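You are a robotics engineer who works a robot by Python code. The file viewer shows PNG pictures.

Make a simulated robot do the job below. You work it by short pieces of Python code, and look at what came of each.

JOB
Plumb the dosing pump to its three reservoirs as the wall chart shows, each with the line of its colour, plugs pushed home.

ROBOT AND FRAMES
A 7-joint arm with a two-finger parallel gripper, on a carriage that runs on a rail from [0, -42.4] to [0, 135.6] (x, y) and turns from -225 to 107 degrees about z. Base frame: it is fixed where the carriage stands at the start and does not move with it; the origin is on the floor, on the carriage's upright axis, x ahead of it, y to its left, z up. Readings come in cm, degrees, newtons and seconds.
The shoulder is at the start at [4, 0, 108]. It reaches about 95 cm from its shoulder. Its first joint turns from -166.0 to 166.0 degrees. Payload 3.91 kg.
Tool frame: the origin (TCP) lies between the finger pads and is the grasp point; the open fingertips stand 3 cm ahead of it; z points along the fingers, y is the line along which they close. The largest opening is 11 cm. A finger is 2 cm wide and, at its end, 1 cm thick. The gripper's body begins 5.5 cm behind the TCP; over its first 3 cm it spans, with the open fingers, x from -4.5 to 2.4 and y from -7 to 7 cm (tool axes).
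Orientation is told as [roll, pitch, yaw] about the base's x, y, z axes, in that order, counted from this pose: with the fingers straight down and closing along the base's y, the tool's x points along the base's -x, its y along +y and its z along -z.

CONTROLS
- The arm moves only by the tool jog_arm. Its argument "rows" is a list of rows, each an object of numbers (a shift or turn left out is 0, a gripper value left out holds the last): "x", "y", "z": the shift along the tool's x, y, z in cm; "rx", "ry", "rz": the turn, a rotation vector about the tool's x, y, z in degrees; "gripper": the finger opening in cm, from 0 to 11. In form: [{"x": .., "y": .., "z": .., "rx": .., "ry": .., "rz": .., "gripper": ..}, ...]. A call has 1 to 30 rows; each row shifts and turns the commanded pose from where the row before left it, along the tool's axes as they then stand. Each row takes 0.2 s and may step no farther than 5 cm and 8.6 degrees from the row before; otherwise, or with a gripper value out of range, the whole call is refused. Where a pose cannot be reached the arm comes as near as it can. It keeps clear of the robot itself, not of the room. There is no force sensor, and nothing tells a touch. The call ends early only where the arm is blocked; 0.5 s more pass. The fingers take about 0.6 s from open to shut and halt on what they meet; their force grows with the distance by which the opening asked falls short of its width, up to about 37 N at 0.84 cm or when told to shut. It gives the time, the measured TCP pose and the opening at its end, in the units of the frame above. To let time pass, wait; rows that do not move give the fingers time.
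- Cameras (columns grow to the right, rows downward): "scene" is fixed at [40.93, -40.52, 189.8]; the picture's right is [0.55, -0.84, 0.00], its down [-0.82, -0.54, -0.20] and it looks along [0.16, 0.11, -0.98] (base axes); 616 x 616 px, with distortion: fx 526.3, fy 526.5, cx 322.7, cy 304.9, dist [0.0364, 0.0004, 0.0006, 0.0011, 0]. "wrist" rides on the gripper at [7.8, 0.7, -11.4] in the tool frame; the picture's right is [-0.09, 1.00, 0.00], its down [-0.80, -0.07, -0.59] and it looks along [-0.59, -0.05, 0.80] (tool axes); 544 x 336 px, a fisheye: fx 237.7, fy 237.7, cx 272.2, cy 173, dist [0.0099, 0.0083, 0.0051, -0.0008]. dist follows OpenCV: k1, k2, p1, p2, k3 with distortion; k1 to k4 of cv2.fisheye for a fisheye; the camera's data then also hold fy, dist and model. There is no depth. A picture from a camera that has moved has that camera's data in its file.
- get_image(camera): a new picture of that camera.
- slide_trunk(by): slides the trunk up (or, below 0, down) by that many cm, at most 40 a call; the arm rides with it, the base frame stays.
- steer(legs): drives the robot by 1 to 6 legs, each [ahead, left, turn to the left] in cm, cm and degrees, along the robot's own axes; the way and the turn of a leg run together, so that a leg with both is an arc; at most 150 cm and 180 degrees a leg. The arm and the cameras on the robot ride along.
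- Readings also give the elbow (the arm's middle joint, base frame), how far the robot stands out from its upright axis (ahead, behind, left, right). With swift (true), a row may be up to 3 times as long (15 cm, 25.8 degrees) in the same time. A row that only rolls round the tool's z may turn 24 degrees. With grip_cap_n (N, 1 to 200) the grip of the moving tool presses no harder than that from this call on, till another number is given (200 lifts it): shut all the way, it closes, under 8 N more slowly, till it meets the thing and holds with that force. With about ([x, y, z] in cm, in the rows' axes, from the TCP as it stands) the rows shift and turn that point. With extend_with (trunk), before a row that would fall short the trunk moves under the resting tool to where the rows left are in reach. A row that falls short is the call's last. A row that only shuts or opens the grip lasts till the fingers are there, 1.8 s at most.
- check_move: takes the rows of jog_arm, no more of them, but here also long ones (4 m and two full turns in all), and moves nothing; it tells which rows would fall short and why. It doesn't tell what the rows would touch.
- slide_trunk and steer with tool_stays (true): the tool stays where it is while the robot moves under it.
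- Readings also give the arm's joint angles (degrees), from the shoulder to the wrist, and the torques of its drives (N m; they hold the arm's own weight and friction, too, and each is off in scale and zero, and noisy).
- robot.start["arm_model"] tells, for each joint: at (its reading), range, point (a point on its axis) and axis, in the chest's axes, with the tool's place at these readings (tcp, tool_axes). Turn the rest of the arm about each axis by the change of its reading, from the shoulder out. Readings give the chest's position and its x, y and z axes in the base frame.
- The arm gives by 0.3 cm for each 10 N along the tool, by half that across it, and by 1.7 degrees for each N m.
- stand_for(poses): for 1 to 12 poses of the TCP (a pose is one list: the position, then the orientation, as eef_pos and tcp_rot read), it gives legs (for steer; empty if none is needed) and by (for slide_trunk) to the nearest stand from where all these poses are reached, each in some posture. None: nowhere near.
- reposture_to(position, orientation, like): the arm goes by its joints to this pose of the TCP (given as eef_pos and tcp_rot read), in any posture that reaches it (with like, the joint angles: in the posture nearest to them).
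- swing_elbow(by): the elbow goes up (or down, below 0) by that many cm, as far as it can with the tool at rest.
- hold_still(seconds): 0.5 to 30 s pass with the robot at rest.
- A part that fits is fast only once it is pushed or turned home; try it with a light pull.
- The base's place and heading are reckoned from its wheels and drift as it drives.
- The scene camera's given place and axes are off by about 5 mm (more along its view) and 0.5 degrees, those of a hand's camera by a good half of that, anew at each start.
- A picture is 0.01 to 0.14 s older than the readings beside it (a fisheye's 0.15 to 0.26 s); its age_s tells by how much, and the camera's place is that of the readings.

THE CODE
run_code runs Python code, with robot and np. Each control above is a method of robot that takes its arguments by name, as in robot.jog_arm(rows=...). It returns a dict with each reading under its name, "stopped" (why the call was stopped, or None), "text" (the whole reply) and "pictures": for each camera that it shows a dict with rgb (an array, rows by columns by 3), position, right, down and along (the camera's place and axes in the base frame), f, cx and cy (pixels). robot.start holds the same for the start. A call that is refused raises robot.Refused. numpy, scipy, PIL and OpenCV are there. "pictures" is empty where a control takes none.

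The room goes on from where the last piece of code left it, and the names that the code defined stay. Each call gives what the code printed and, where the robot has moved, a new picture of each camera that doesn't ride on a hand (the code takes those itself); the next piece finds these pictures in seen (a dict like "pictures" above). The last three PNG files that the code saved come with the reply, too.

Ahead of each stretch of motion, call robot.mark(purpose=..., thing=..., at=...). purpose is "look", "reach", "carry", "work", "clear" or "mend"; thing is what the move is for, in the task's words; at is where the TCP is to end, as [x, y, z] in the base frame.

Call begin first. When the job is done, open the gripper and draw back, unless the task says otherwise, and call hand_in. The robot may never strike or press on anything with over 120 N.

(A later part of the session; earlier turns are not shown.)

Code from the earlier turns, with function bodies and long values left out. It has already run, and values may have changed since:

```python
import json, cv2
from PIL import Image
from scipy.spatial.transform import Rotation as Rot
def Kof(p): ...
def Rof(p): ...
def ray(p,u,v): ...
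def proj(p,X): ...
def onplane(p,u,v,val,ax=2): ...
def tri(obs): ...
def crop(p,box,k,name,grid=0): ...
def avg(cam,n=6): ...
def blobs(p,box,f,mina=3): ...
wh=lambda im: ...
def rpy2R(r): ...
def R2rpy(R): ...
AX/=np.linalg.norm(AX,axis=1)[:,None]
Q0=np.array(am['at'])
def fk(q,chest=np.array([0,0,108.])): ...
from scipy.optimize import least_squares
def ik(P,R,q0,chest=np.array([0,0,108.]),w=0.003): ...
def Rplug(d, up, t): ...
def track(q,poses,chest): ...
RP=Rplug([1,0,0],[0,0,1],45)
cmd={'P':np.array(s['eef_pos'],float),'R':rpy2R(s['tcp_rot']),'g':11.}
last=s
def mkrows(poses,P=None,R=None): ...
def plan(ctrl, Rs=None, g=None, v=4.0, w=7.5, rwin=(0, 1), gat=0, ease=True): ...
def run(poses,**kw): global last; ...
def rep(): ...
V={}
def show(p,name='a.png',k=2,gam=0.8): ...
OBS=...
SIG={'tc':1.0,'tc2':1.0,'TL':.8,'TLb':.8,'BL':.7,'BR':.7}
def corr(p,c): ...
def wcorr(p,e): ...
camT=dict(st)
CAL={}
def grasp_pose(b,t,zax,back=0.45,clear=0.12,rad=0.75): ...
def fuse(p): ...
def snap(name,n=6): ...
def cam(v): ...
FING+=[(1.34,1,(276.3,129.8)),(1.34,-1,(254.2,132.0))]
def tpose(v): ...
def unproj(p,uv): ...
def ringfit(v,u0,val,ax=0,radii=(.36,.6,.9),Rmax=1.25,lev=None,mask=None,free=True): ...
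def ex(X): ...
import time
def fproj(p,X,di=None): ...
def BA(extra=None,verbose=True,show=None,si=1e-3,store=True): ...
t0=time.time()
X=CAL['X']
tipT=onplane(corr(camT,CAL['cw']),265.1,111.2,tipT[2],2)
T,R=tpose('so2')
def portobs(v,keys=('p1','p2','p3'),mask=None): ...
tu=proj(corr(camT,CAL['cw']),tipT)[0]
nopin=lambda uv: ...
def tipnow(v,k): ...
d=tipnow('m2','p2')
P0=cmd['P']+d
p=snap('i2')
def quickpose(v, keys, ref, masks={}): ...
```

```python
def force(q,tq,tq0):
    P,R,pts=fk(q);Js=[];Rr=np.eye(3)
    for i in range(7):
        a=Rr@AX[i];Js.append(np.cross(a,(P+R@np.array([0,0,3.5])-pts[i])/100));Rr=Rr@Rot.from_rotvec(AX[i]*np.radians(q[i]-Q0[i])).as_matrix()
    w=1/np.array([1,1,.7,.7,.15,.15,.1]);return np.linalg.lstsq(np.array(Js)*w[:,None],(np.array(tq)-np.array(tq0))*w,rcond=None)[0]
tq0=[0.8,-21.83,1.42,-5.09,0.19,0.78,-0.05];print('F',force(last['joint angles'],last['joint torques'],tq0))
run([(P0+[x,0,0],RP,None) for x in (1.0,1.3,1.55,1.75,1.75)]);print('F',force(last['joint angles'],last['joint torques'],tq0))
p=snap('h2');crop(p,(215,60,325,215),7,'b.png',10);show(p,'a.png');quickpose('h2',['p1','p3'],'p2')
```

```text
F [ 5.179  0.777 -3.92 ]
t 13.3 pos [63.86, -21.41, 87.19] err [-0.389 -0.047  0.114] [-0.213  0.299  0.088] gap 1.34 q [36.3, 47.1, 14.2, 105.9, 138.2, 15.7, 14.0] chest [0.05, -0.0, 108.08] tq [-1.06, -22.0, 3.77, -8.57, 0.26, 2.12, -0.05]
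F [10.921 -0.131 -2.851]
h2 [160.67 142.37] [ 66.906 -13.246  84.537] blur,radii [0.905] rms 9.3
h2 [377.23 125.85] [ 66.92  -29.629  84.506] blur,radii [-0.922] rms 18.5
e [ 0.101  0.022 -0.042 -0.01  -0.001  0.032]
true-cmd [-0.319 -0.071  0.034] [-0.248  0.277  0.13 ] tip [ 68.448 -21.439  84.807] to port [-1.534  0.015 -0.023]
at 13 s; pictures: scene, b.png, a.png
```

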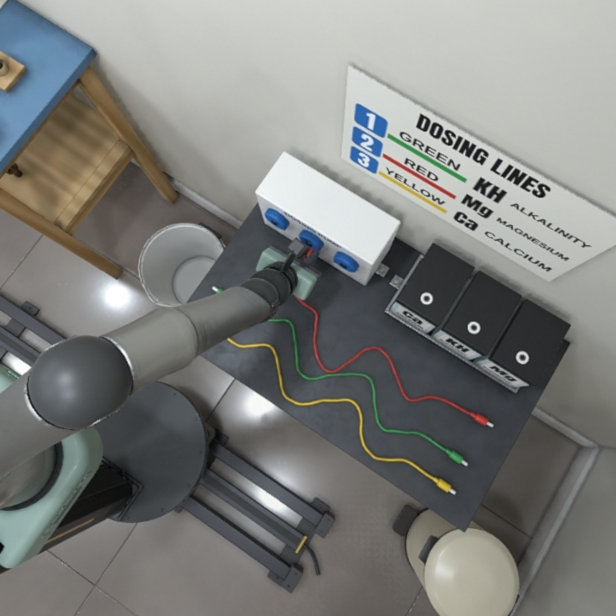

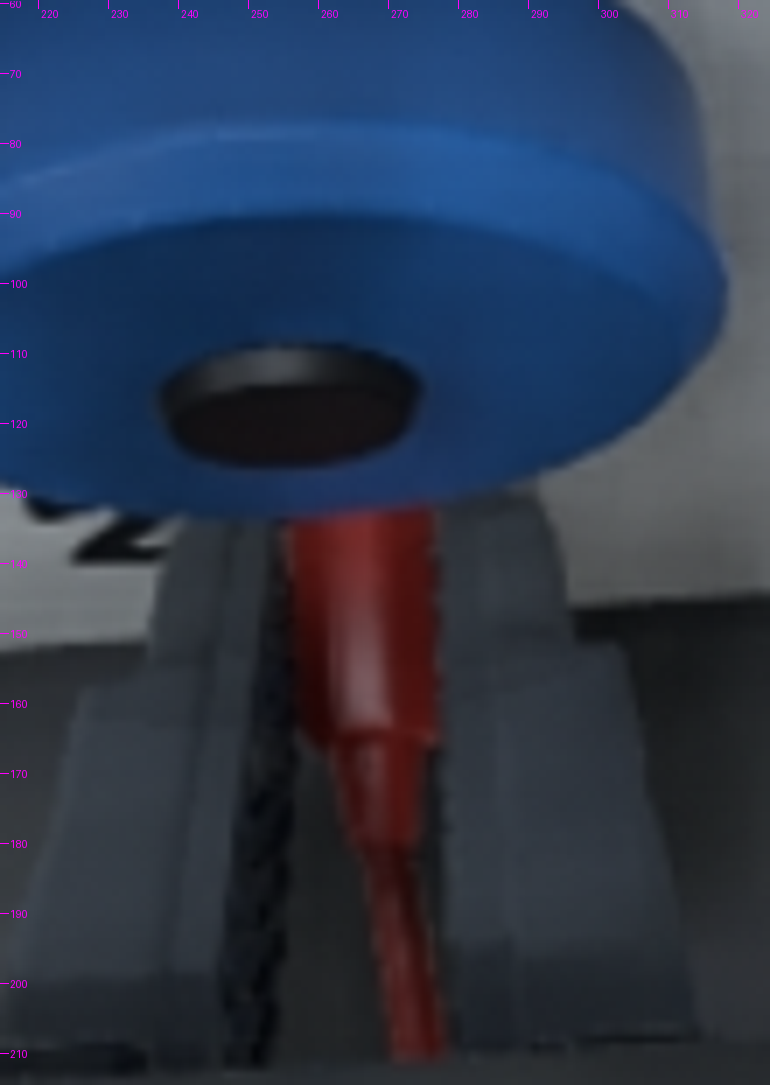

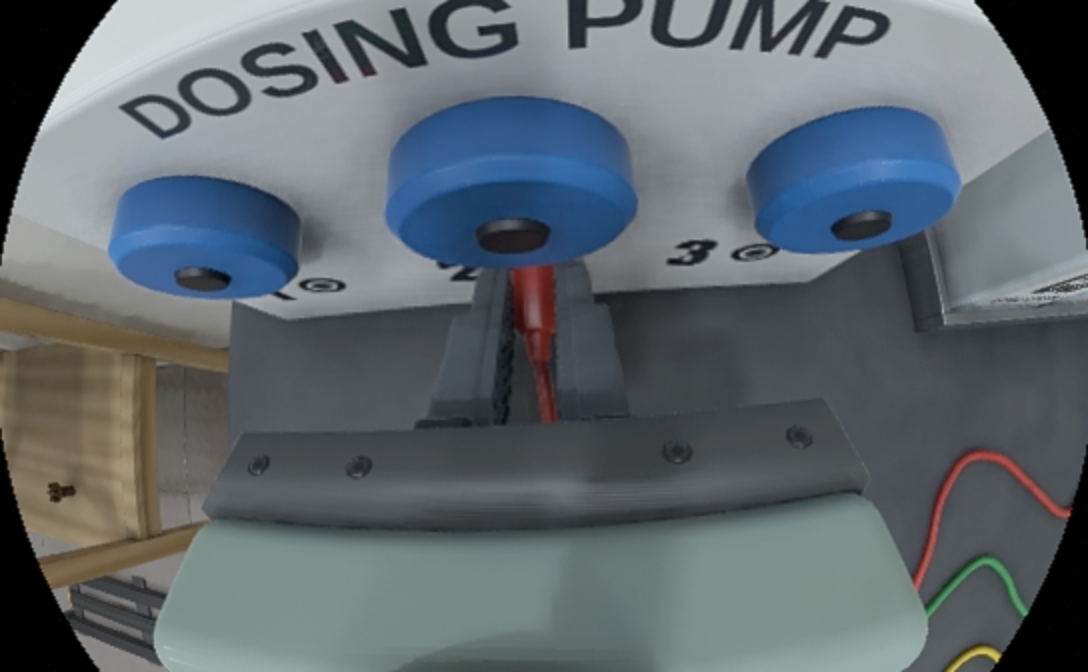

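```python
def rectify(v,C,ax1,ax2,w,h,res=0.01,gam=.7):
    p=cam(v) if isinstance(v,str) else v
    a,b=np.meshgrid(np.arange(-w/2,w/2,res),np.arange(-h/2,h/2,res));Xs=C+a.ravel()[:,None]*np.array(ax1)+b.ravel()[:,None]*np.array(ax2)
    uv=fproj(p,Xs).astype(np.float32);im=cv2.remap(p['rgb'],uv[:,0].reshape(a.shape),uv[:,1].reshape(a.shape),cv2.INTER_CUBIC)
    return (255*(im/255.)**gam).astype(np.uint8)
X=CAL['X'];dd=X['Rt']-X['Rb'];dd/=np.linalg.norm(dd);nn=np.cross([0,0,1],dd)
ims=[]
for v in ('atR','nearR','preR','mid'):
    im=rectify(v,X['Rt']-dd*2.5,dd,-nn,6,2.4,res=.005).copy()
    for x in range(0,1201,100): cv2.line(im,(x,0),(x,25),(255,0,255),1);cv2.putText(im,'%.1f'%((x-1100)/200),(x+2,38),0,.45,(255,0,255))
    ims.append(im[:340])
Image.fromarray(np.vstack(ims)).save('a.png')
```

```text
at 13 s; pictures: a.png
```

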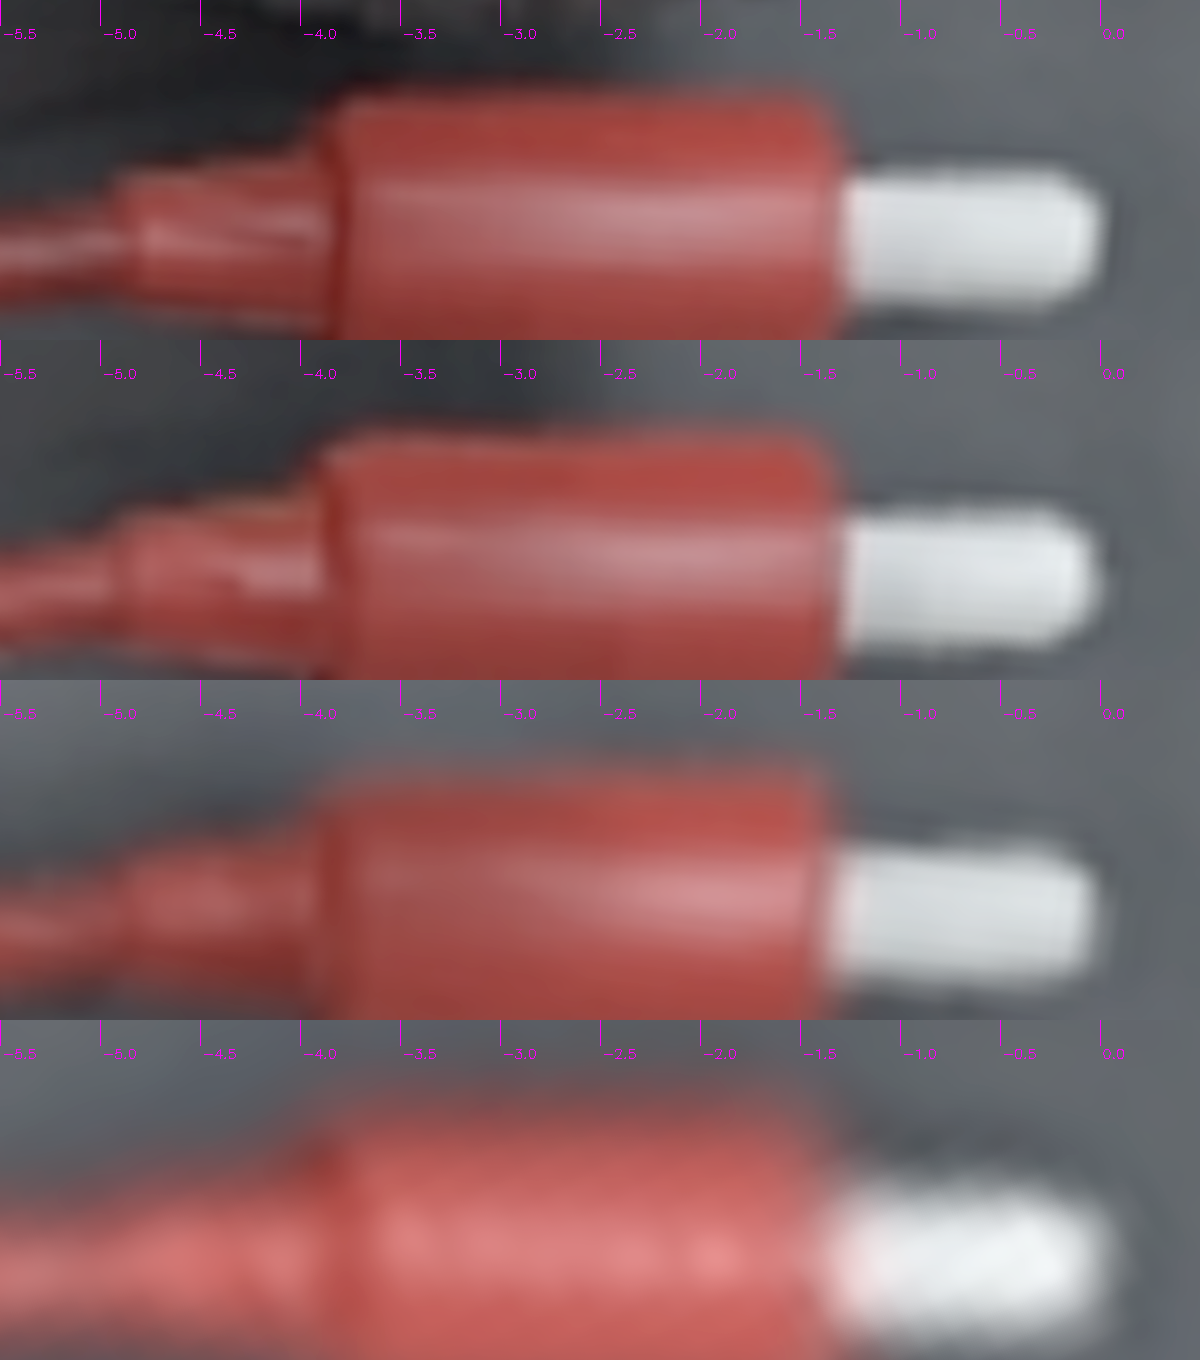

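```python
robot.mark(purpose='work',thing='red line, light pull on plug in pump port 2',at=(P0+[1.3,0,0]).round(1).tolist())
run([(P0+[x,0,0],RP,None) for x in (1.5,1.3,1.3)]);print('F',force(last['joint angles'],last['joint torques'],tq0))
p=snap('u2');crop(p,(215,60,325,215),7,'b.png',10);quickpose('u2',['p1','p3'],'p2')
```

```text
t 14.0 pos [63.84, -21.4, 87.16] err [ 0.041 -0.037  0.084] [-0.281 -0.201  0.217] gap 1.34 q [35.7, 47.0, 13.4, 106.3, 138.8, 16.9, 13.6] chest [-0.09, 0.0, 108.04] tq [-1.08, -19.37, 1.89, -4.98, 0.17, 0.78, -0.13]
F [ 5.055  0.531 -5.354]
u2 [160.62 142.38] [ 66.906 -13.163  84.504] blur,radii [-0.927] rms 7.9
u2 [377.24 125.84] [ 66.92  -29.529  84.495] blur,radii [0.856] rms 18.7
e [ 0.098 -0.064 -0.003 -0.009 -0.002  0.011]
true-cmd [ 0.113 -0.07   0.003] [-0.27  -0.197  0.119] tip [ 68.449 -21.439  84.814] to port [-1.535  0.015 -0.03 ]
at 14 s; pictures: scene, b.png
```

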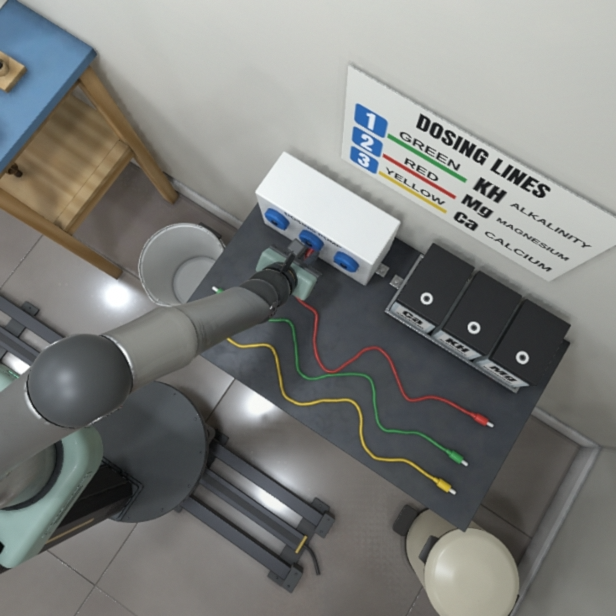

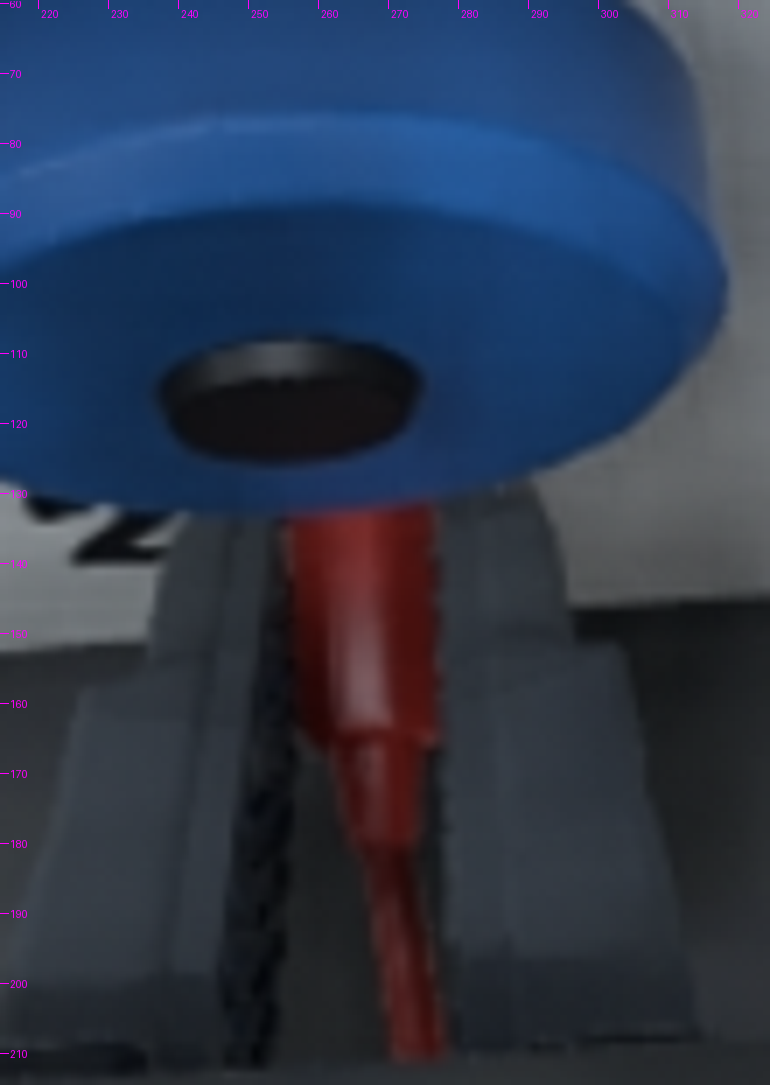

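```python
run([(P0+[x,0,0],RP,None) for x in (1.12,1.12)]);print('F',force(last['joint angles'],last['joint torques'],tq0))
p=snap('u2b');crop(p,(215,60,325,215),7,'b.png',10);quickpose('u2b',['p1','p3'],'p2')
ps=avg('scene');crop(ps,(180,200,400,400),6,'a.png',10)
```

```text
t 14.5 pos [63.84, -21.39, 87.15] err [ 0.221 -0.027  0.074] [-0.421 -0.501 -0.026] gap 1.34 q [35.5, 46.9, 13.1, 106.4, 139.2, 17.3, 13.5] chest [-0.08, 0.0, 108.04] tq [-0.54, -19.4, 1.86, -3.45, 0.05, 0.41, -0.1]
F [ 0.537  1.731 -3.522]
u2b [160.53 142.42] [ 66.906 -13.322  84.696] blur,radii [0.882] rms 8.9
u2b [377.26 125.59] [ 66.92  -29.569  84.662] blur,radii [0.921] rms 17.3
e [ 0.06   0.02  -0.067 -0.012  0.001  0.036]
true-cmd [ 0.277 -0.047 -0.02 ] [-0.423 -0.464 -0.011] tip [ 68.444 -21.432  84.811] to port [-1.53   0.009 -0.027]
at 15 s; pictures: scene, b.png, a.png
```

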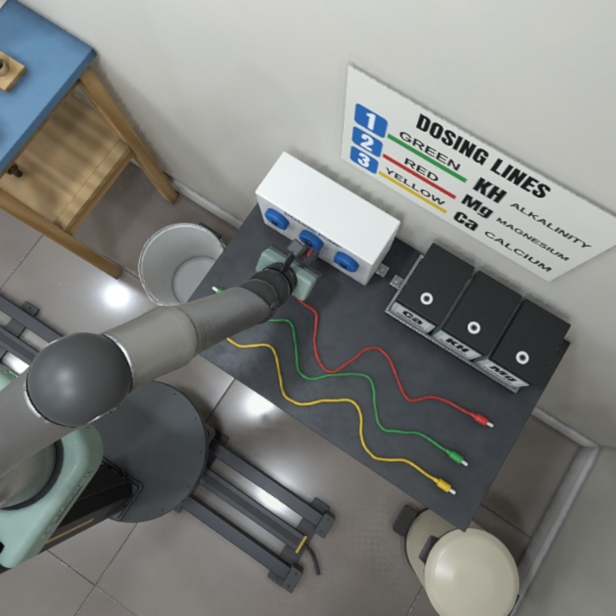

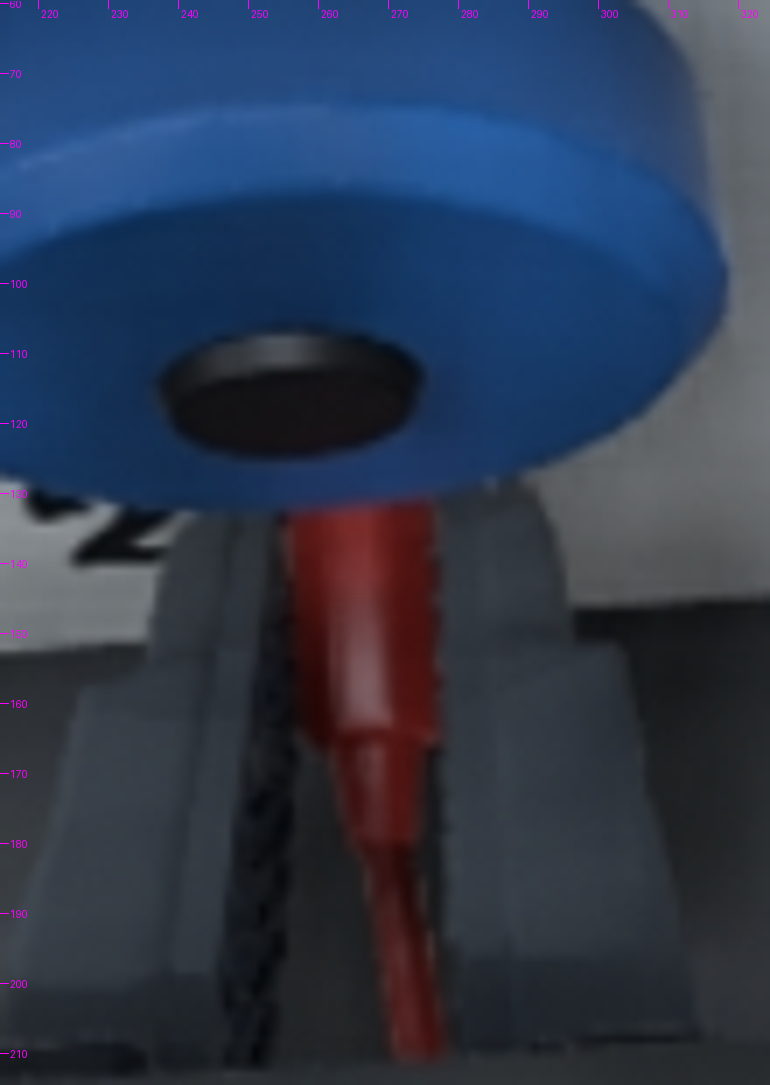

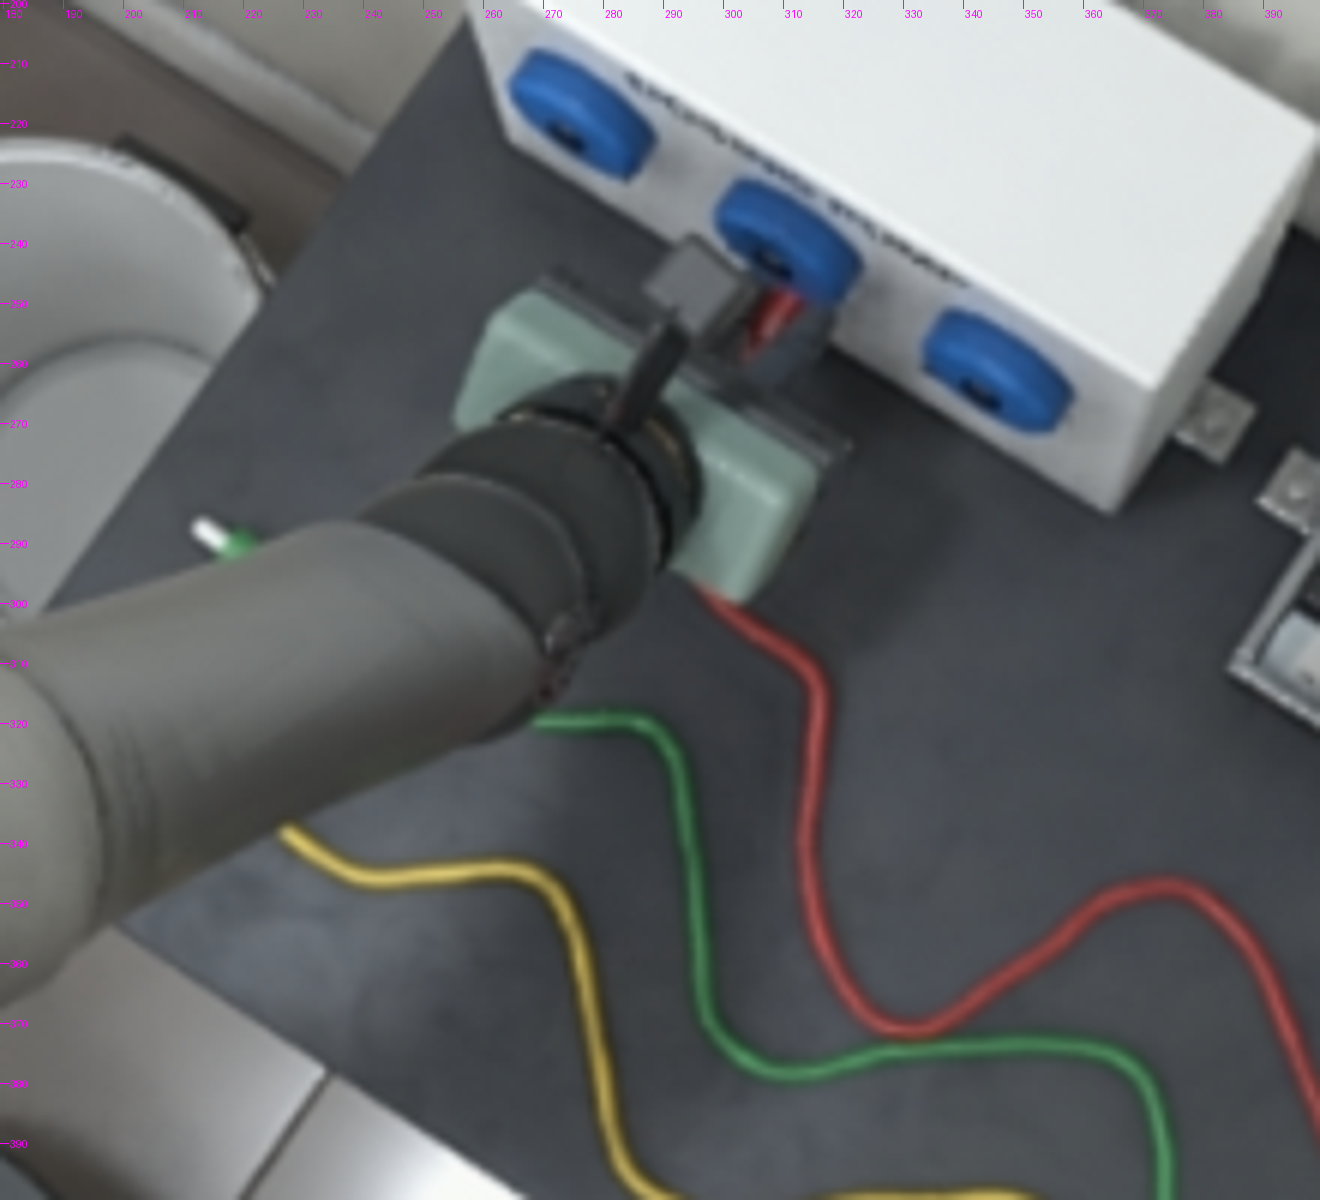

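```python
robot.mark(purpose='clear',thing='red line, plug in pump port 2',at=(cmd['P']-3*RP[:,2]).round(1).tolist())
X=CAL['X'];ZAX=X['Rb'][2];print(ZAX)
run([(P0+[1.35,0,0],RP,2.8),(P0+[1.35,0,0],RP,2.8)]+[(P0+[1.35,0,0]-a*RP[:,2],RP,None) for a in (1.,3.)])
Pg,Rg=grasp_pose(X['Gb'],X['Gt'],ZAX,clear=0.15);print(Pg,R2rpy(Rg))
robot.mark(purpose='reach',thing='green line, pump-end plug',at=Pg.round(1).tolist())
pl=plan([cmd['P']-5*RP[:,2],Pg+[0,0,9],Pg+[0,0,2.2]],Rg,v=3.5,w=8,rwin=(0,.9));print(len(pl))
c=robot.check_move(rows=mkrows(pl))['text'];print(c)
if c.startswith('every'):
    run(pl);p=snap('nearG');show(p,'a.png');crop(p,(215,90,325,215),8,'b.png',10)
    print({k:proj(cam('nearG'),X[k])[0].round(1).tolist() for k in ('Gb','Gt','Yb','Yt','p1')})
```

```text
80.59720485760386
t 15.8 pos [61.86, -21.35, 88.95] err [ 0.132  0.013 -0.247] [ 0.071 -0.1    0.071] gap 2.81 q [39.0, 43.3, 15.8, 110.2, 137.7, 16.3, 13.8] chest [-0.04, -0.01, 108.05] tq [1.07, -20.75, 1.88, -5.36, 0.12, 0.76, -0.01]
[ 48.917 -11.865  82.827] [  0.     45.    -90.885]
13
every row is in reach
t 18.9 pos [48.77, -11.51, 84.89] err [-0.147  0.355 -0.137] [ 0.198 -0.144 -0.157] gap 2.81 q [80.3, 95.9, 82.5, 102.3, 126.5, -68.8, -77.2] chest [0.11, -0.03, 108.03] tq [0.41, -19.62, 9.37, 1.19, 0.81, 0.28, -0.02]
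{'Gb': [270.4, 157.5], 'Gt': [268.2, 124.6], 'Yb': [183.5, 173.8], 'Yt': [183.1, 142.6], 'p1': [504.3, 172.6]}
at 19 s; pictures: scene, a.png, b.png
```

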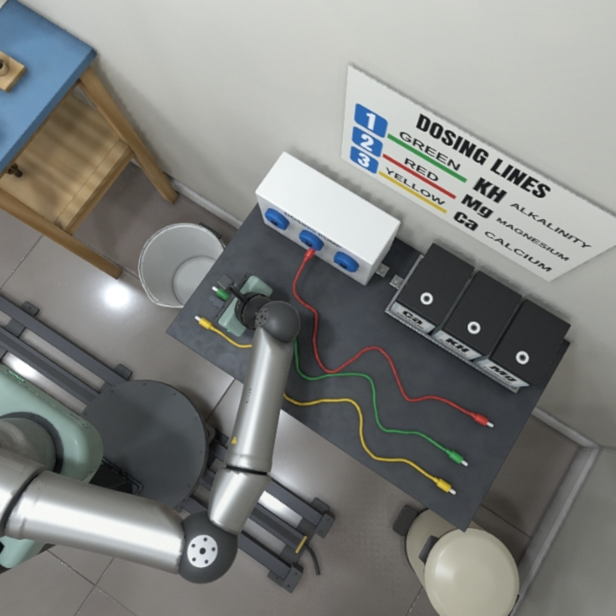

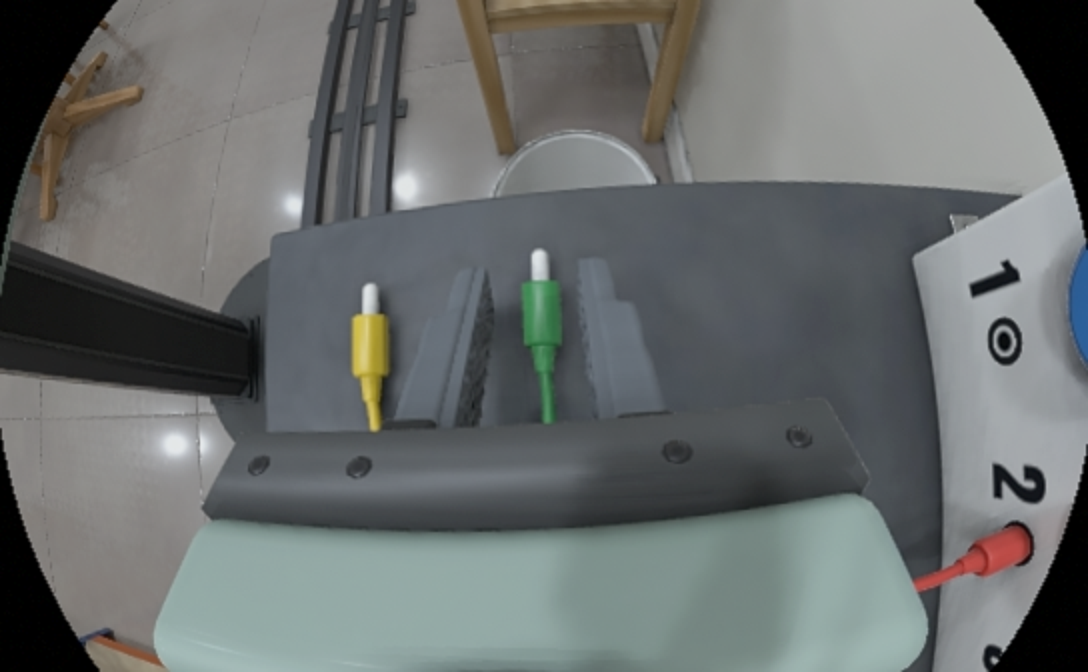

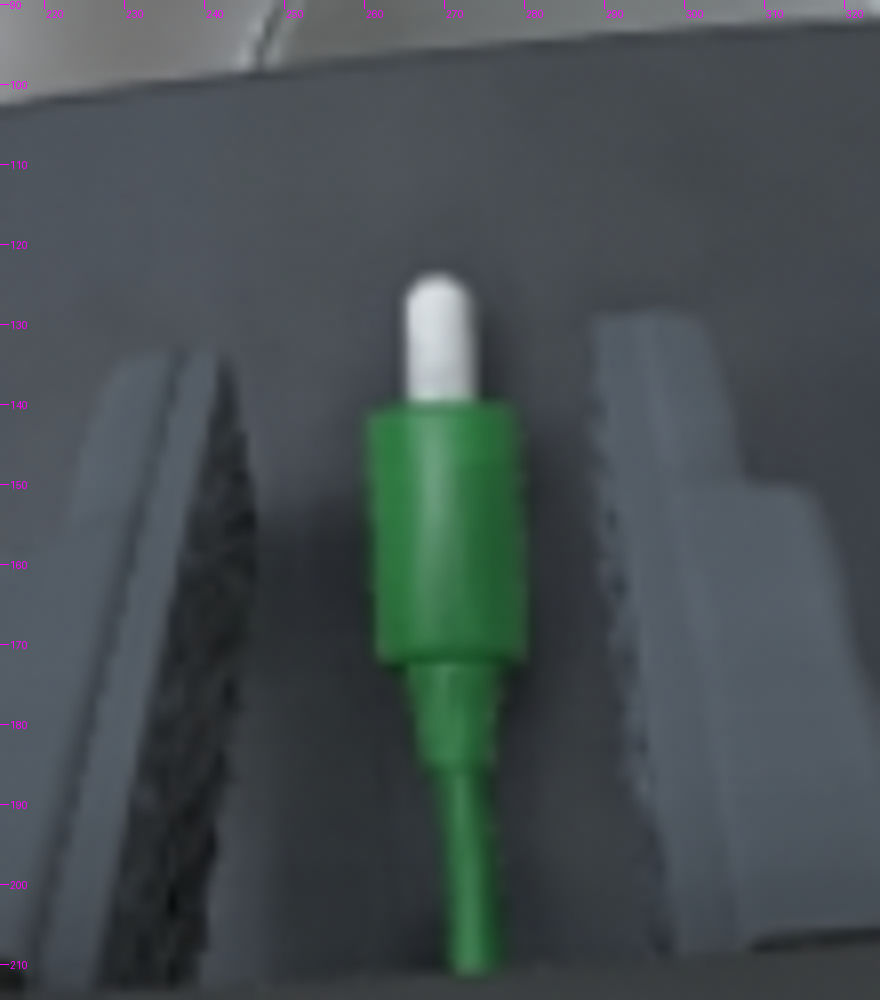

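```python
print(last['text'])
def simq(q,poses,chest=np.array([0,0,108.]),pr=True,every=3):
    q=np.array(q,float);out=[]
    for i,(P,R,_) in enumerate(poses):
        q,e=ik(P,R,q,chest,w=0.002);out.append(q)
        if pr and (i%every==0 or i==len(poses)-1): print(i,q.round(0),round(e,2),fk(q,chest)[2][3].round(0))
    return q
simq([39.0,43.3,15.8,110.2,137.7,16.3,13.8],pl)
OBS['nearG']=dict(Gt=(269.0,123.6),Gb=(270.2,156.1),Yt=(185.0,141.5),Yb=(185.0,172.8))
OBS['nearG']['p1']=ringfit('nearG',(502.5,170),66.9,radii=(.378,.625,.93),free=False)
crop(V['nearG'],(165,130,205,200),10,'a.png',10);crop(V['nearG'],(450,225,540,305),10,'b.png',10)
```

```text
time: 18.9
eef_pos: [48.77, -11.51, 84.89]
tcp_rot: [0.2, 45.2, -90.9]
finger_gap: 2.81
joint angles: [80.3, 95.9, 82.5, 102.3, 126.5, -68.8, -77.2]
joint torques: [0.41, -19.62, 9.37, 1.19, 0.81, 0.28, -0.02]
elbow: [14.0, -36.7, 103.85]
joints allow a turn about the tool's z of: [270.0, -100.0]
trunk travel left (down, up): [-52.5, 6.5]
robot x, y, heading: [-0.19, -0.14, 0.1]
stands out: [54.3, 20.9, 156.6, 63.4]
chest position: [0.11, -0.03, 108.03]
chest axes: [[1.0, 0.0, 0.0], [0.0, 1.0, 0.0], [0.0, 0.0, 1.0]]
0 [ 45.  43.  22. 111. 130.  14.  15.] 0.0 [ 25. -19. 133.]
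3 [ 81.  68.  68. 111. 117. -18. -15.] 0.0 [ 13. -35. 121.]
6 [ 86.  82.  80. 109. 125. -41. -46.] 0.0 [ 10. -37. 113.]
9 [ 83.  89.  83. 105. 130. -59. -66.] 0.0 [ 12. -37. 108.]
12 [ 80.  93.  81. 102. 129. -67. -79.] 0.0 [ 14. -37. 105.]
nearG [501.7  170.24] [ 66.9   -13.167  84.554] blur,radii [0.735] rms 8.0
at 19 s; pictures: a.png, b.png
```

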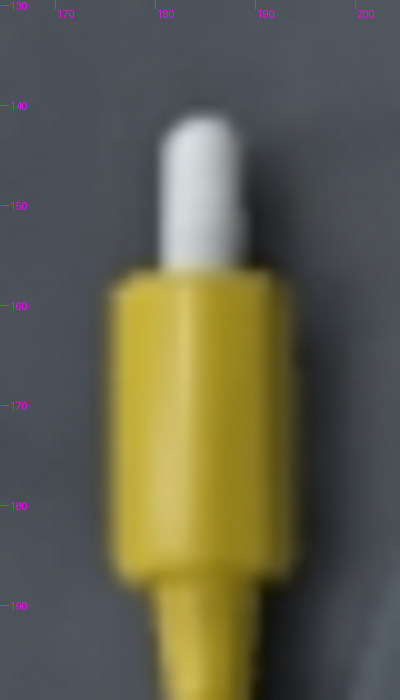

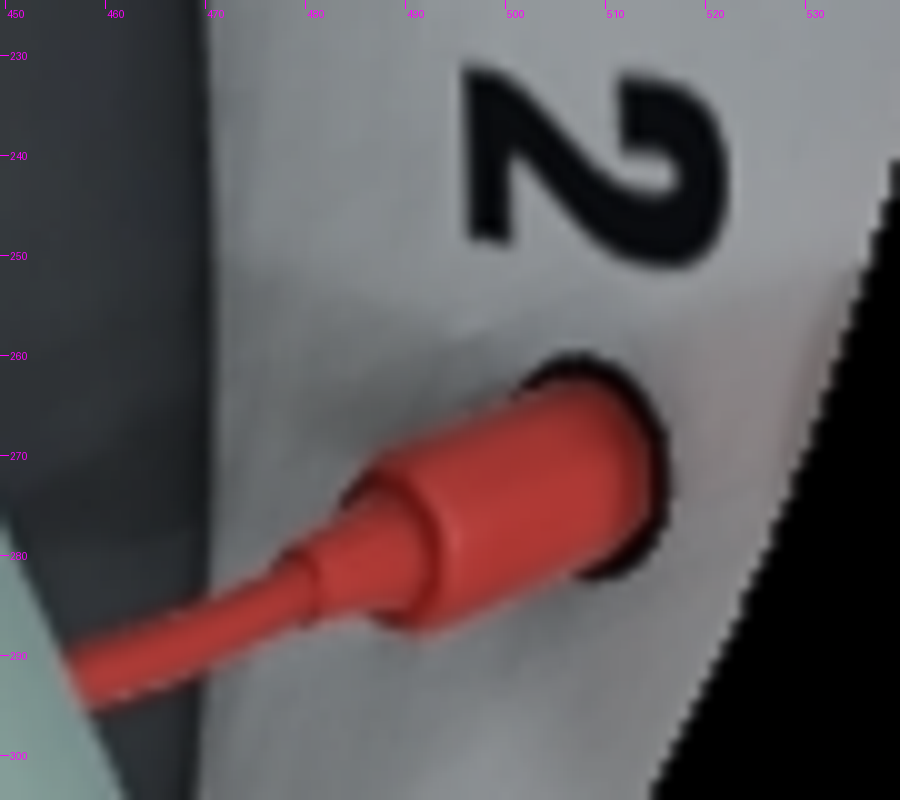

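```python
OBS['nearG'].update(Yt=(184.7,141.0),Yb=(184.6,172.3),Gt=(269.0,123.6))
for k in ('Gt','Gb'): OBS['nearG'][k+'n']=OBS['nearG'].pop(k)
BA(ex,show=['p1','p2','p3','Rb','Yb','Yt'],verbose=True)
X=CAL['X'];ZAX=X['Rb'][2]
gb=onplane(cam('nearG'),*OBS['nearG']['Gbn'],ZAX);gt=onplane(cam('nearG'),*OBS['nearG']['Gtn'],ZAX);print(gb,gt,X['Gb'],X['Gt'],'true-cmd',tpose('nearG')[0]-cmd['P'])
Pg,Rg=grasp_pose(gb,gt,ZAX,clear=0.15);print(Pg,R2rpy(Rg))
class tmp:
    def __enter__(s_): s_.c=dict(cmd)
    def __exit__(s_,*a): cmd.update(s_.c)
def adv(pl): cmd['P'],cmd['R']=pl[-1][0],pl[-1][1]
with tmp():
    q=last['joint angles'];pl=plan([Pg],Rg);q=simq(q,pl,pr=False);adv(pl)
    Ps=X['p1']+[-2,0,0]-RP@tipT
    pl=plan([cmd['P']+[0,0,5],Ps+[-5,0,1.5],Ps],RP,v=3,w=7,rwin=(.1,.92));print('to p1');q=simq(q,pl);adv(pl)
    pl=plan([Ps+[3.5,0,0]],v=1.2);q=simq(q,pl);adv(pl)
    Py,Ry=grasp_pose(X['Yb'],X['Yt'],ZAX)
    pl=plan([cmd['P']-8*RP[:,2],Py+[0,0,9],Py],Ry,v=3.5,w=8,rwin=(.1,.85));print('to Y');q=simq(q,pl);adv(pl)
    Ps=X['p3']+[-2,0,0]-RP@tipT
    pl=plan([cmd['P']+[0,0,9],Ps+[-9,0,4],Ps],RP,v=3,w=7,rwin=(.1,.92));print('to p3');q=simq(q,pl);adv(pl)
    pl=plan([Ps+[3.5,0,0]],v=1.2);q=simq(q,pl);adv(pl)
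```

```text
preR [-0.084  0.143 -0.019  0.041  0.011 -0.016] {'tc': (-0.0, -0.4)}
mid [-0.039 -0.003 -0.    -0.055 -0.03   0.271] {'BL': (-0.2, 0.4), 'tc': (-0.7, 0.1), 'Gb': (-0.2, 0.4)}
start [ 0.033  0.052  0.028  0.077 -0.025 -0.004] {'tc': (-0.0, 0.8)}
scene  {'tc': (-0.6, -0.4)}
nearR [ 0.082  0.02  -0.056  0.015 -0.006 -0.059] {'tc': (0.1, 0.4), 'BL': (0.3, 0.6)}
atR [ 0.081  0.044 -0.102 -0.005  0.058  0.019] {'Yb': (-0.6, -0.0), 'BL': (-0.6, -0.1)}
so2 [ 0.006 -0.052  0.017  0.037 -0.005 -0.035] {'BL': (-0.4, -0.3)}
m2 [-0.063 -0.053 -0.011 -0.     0.003  0.031] {}
nearG [-0.011 -0.154  0.194  0.005 -0.017 -0.059] {}
fing [[-0.1, -0.2], [-0.1, 0.2], [-0.6, 0.2], [0.3, -0.3], [-0.0, 0.2], [-0.3, -0.1], [0.4, 0.2], [-0.2, -0.2]]
cw [ 0.34  -0.188  0.293  0.023  0.22   0.061] [0.025 0.048 0.105 0.083 0.068 0.127] 
cs [ 0.175  0.323  0.044 -0.283  0.     0.328] fg [-0.065  0.076 -0.052 -0.    -0.     0.    -0.   ] chi2 95.2565344473705 dof 144 step 0.0027607342347387375
p1 [ 66.937 -13.359  84.742] [0.053 0.049 0.123]
p2 [ 66.94  -21.411  84.744] [0.054 0.043 0.123]
p3 [ 66.941 -29.469  84.745] [0.063 0.05  0.123]
Rb [ 52.366 -10.655  80.575] [0.035 0.048 0.118]
Yb [ 41.9   -10.589  80.555] [0.045 0.056 0.119]
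Yt [41.908 -7.987 80.597] [0.047 0.06  0.121]
[48.923 -9.993 80.575] [49.04  -7.339 80.575] [48.949 -9.964 80.57 ] [48.991 -7.325 80.606] true-cmd [-0.096  0.137  0.027]
[ 48.84  -11.855  82.805] [  0.     45.    -92.526]
to p1
0 [ 80.  96.  82. 102. 126. -68. -77.] 0.0 [ 14. -37. 103.]
3 [ 85.  92.  81. 110. 122. -52. -57.] 0.0 [ 11. -37. 106.]
6 [ 85.  84.  76. 115. 113. -33. -32.] 0.0 [ 11. -37. 111.]
9 [ 81.  76.  72. 119.  78. -23.  20.] 0.0 [ 14. -36. 116.]
12 [ 78.  87.  79. 121.  51. -45.  53.] 0.0 [ 16. -36. 109.]
14 [ 74.  89.  79. 118.  47. -52.  61.] 0.0 [ 18. -36. 108.]
0 [ 73.  89.  79. 117.  47. -52.  61.] 0.0 [ 18. -35. 108.]
3 [ 70.  89.  80. 112.  49. -50.  59.] 0.0 [ 21. -34. 108.]
to Y
0 [ 71.  88.  80. 114.  50. -51.  60.] 0.0 [ 20. -35. 109.]
3 [ 81.  82.  79. 119.  71. -35.  31.] 0.0 [ 14. -37. 113.]
6 [ 88.  89.  85. 119. 101. -42. -18.] 0.0 [  9. -38. 108.]
9 [ 91.  97.  89. 116. 116. -59. -49.] 0.0 [  7. -38. 103.]
12 [ 89. 101.  88. 112. 121. -74. -71.] 0.0 [  8. -37. 101.]
14 [ 91. 103.  84. 112. 118. -74. -75.] 0.0 [  7. -37.  99.]
to p3
0 [ 91. 102.  85. 112. 119. -75. -74.] 0.0 [  7. -37. 100.]
3 [ 95.  99.  89. 113. 120. -68. -62.] 0.0 [  5. -38. 102.]
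6 [ 97.  96.  89. 113. 114. -57. -46.] 0.0 [  3. -38. 104.]
9 [ 97.  92.  86. 112. 104. -44. -24.] 0.0 [  3. -38. 107.]
12 [ 92.  89.  82. 110.  81. -37.  10.] 0.0 [  6. -38. 108.]
15 [ 85.  92.  82. 104.  66. -41.  29.] 0.0 [ 11. -38. 106.]
0 [ 84.  92.  82. 103.  66. -41.  29.] 0.0 [ 11. -37. 106.]
3 [ 80.  92.  83.  97.  68. -41.  27.] 0.0 [ 14. -37. 106.]
at 19 s; pictures: none, as the robot has not moved
```

```python
OFF=np.array([-.08,.08,0.])
run([(Pg-OFF+[0,0,1.1],Rg,None),(Pg-OFF+[0,0,.3],Rg,None),(Pg-OFF,Rg,None),(Pg-OFF,Rg,None),(Pg-OFF,Rg,0.)])
p=snap('gripG');crop(p,(215,80,325,215),8,'b.png',10);show(p,'a.png')
OBS['gripG']=dict(p1=ringfit('gripG',proj(cam('gripG'),X['p1'])[0],66.94,radii=(.378,.625,.93),free=False))
crop(p,(150,120,190,200),10,'c.png',10);print(proj(cam('gripG'),[X['Yt'],X['Yb']]))
```

```text
t 20.2 pos [48.94, -11.81, 82.83] err [0.02  0.125 0.025] [ 0.097 -0.075  0.356] gap 1.35 q [80.4, 97.3, 80.7, 101.7, 125.0, -67.1, -77.5] chest [0.11, -0.03, 108.03] tq [0.54, -19.6, 9.56, 1.74, 0.86, 0.27, -0.01]
gripG [522.54 158.93] [ 66.94  -13.43   84.797] blur,radii [0.762] rms 9.1
[[171.447 133.446]
 [171.833 167.493]]
at 20 s; pictures: scene, b.png, a.png, c.png
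```

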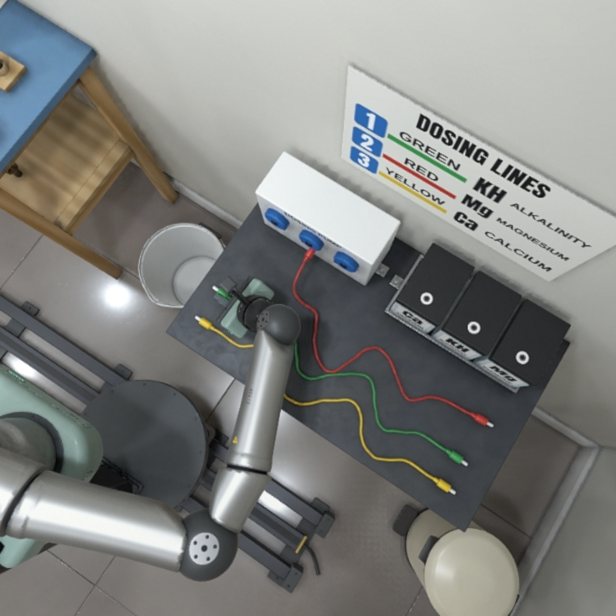

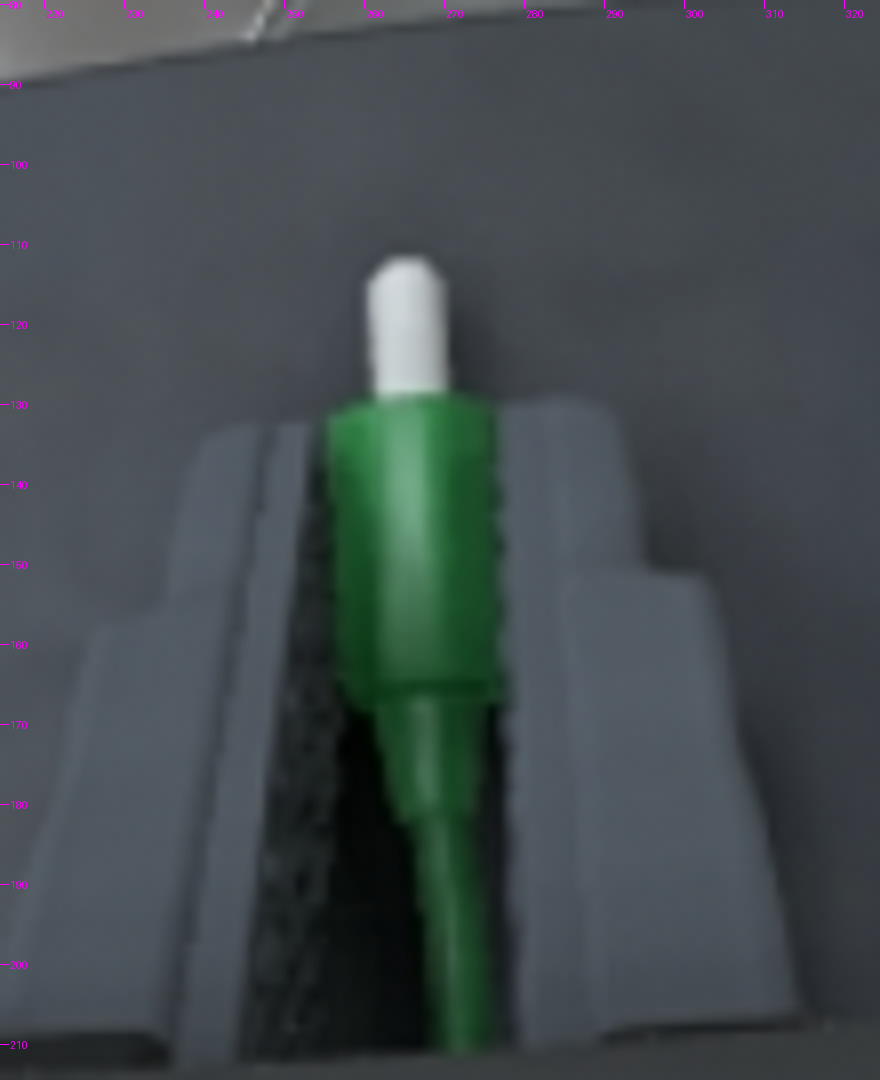

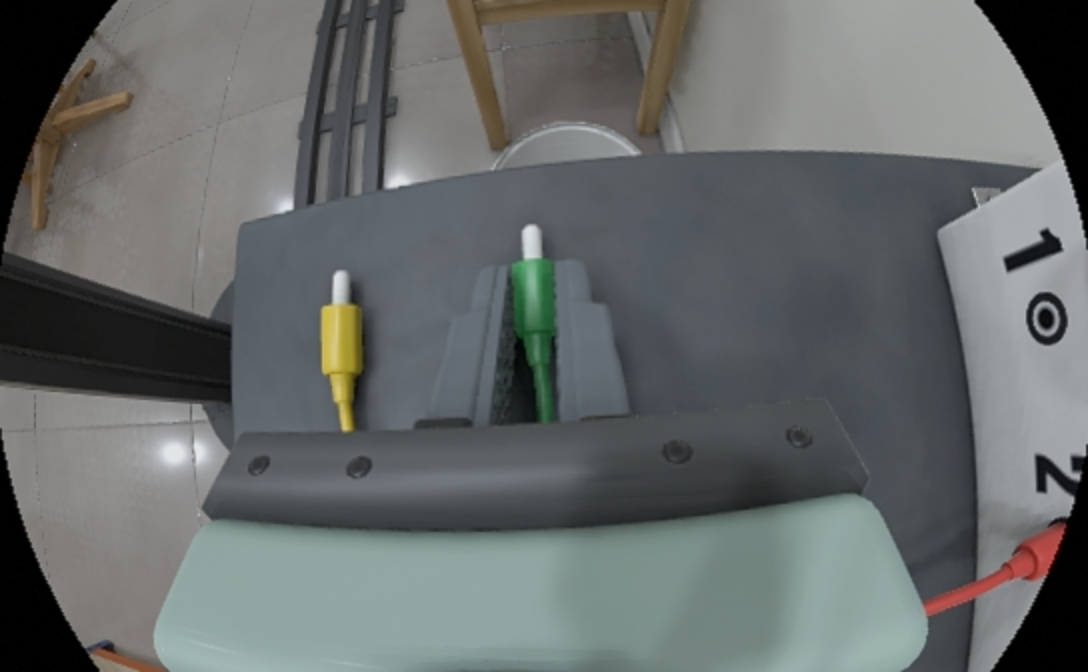

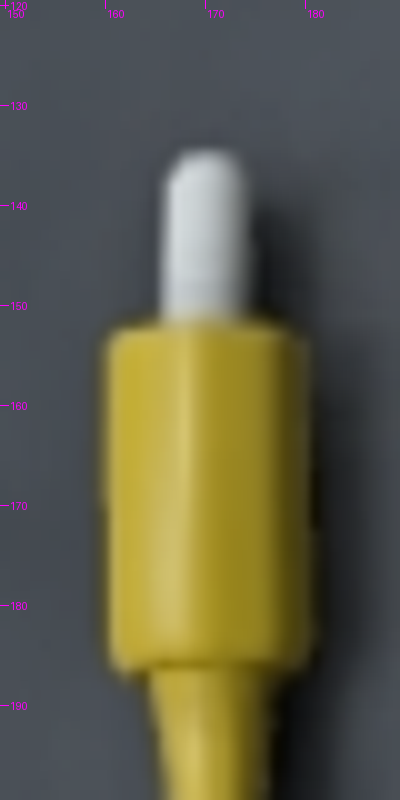

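```python
OBS['gripG'].update(Yt=(170.1,134.4),Yb=(170.3,168.9))
BA(ex,show=['p1','p2','p3','Rb'],verbose=False);X=CAL['X'];ZAX=X['Rb'][2]
def tip_in_tool(v,u):
    T,R=tpose(v);return R.T@(onplane(cam(v),*u,ZAX)-T)
print('red tip',tip_in_tool('atR',(265.1,111.2)));tipT=tip_in_tool('gripG',(265.2,111.5));print('green tip',tipT,'true-cmd',tpose('gripG')[0]-cmd['P'])
OFF=np.array([-.1,0.03,0.]);Ps=X['p1']+[-1.2,0,0]-RP@tipT-OFF
robot.mark(purpose='carry',thing='green line, plug to pump port 1',at=(X['p1']+[1.5,0,0]-RP@tipT).round(1).tolist())
pl=plan([cmd['P']+[0,0,5],Ps+[-7,0,1.],Ps-[.8,0,0]],RP,v=3,w=7,rwin=(.1,.88))+[(Ps-[.25,0,0],RP,None),(Ps,RP,None)];print(len(pl))
c=robot.check_move(rows=mkrows(pl))['text'];print(c)
if c.startswith('every'):
    run(pl);p=snap('m1');show(p,'a.png');crop(p,(215,60,325,215),7,'b.png',10)
    portobs('m1',keys=('p1','p3'),mask=nopin);BA(ex,show=['p1'],verbose=False);d=tipnow('m1','p1')
```

```text
cw [ 0.347 -0.185  0.299  0.019  0.203  0.032] [0.025 0.047 0.104 0.082 0.067 0.124] 
cs [ 0.157  0.318  0.073 -0.289  0.012  0.296] fg [-0.071  0.076 -0.051 -0.    -0.    -0.     0.   ] chi2 100.88224367398108 dof 150 step 0.002832280882934088
p1 [ 66.916 -13.37   84.76 ] [0.052 0.048 0.121]
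p2 [ 66.922 -21.416  84.762] [0.053 0.043 0.121]
p3 [ 66.928 -29.465  84.763] [0.062 0.05  0.121]
Rb [ 52.352 -10.679  80.596] [0.033 0.046 0.116]
red tip [1.571 0.005 4.826]
green tip [1.599 0.018 4.695] true-cmd [ 0.011  0.129 -0.021]
17
every row is in reach
t 23.9 pos [61.16, -13.33, 86.87] err [-0.205  0.052 -0.079] [ 0.071 -0.     0.071] gap 1.35 q [72.3, 84.9, 76.8, 116.8, 47.3, -48.2, 64.7] chest [0.01, -0.05, 107.6] tq [0.46, -18.78, 9.69, 0.07, -0.55, 0.35, -0.01]
m1 [264.04  96.84] [ 66.916 -13.322  84.473] blur,radii [1.094] rms 6.9
m1 [454.38  95.49] [ 66.928 -29.715  84.47 ] blur,radii [-0.886] rms 8.2
cw [ 0.344 -0.205  0.313  0.018  0.205  0.027] [0.025 0.044 0.103 0.081 0.067 0.122] 
cs [ 0.146  0.321  0.097 -0.288  0.007  0.291] fg [-0.058  0.074 -0.038 -0.    -0.    -0.     0.   ] chi2 104.07605592876291 dof 154 step 0.002802611366408623
p1 [ 66.902 -13.353  84.75 ] [0.05  0.041 0.119]
true-cmd [-0.052  0.026 -0.109] [ 0.078 -0.013  0.01 ] tip [ 65.764 -13.37   84.651] to port [1.138 0.017 0.099]
at 24 s; pictures: scene, a.png, b.png
```

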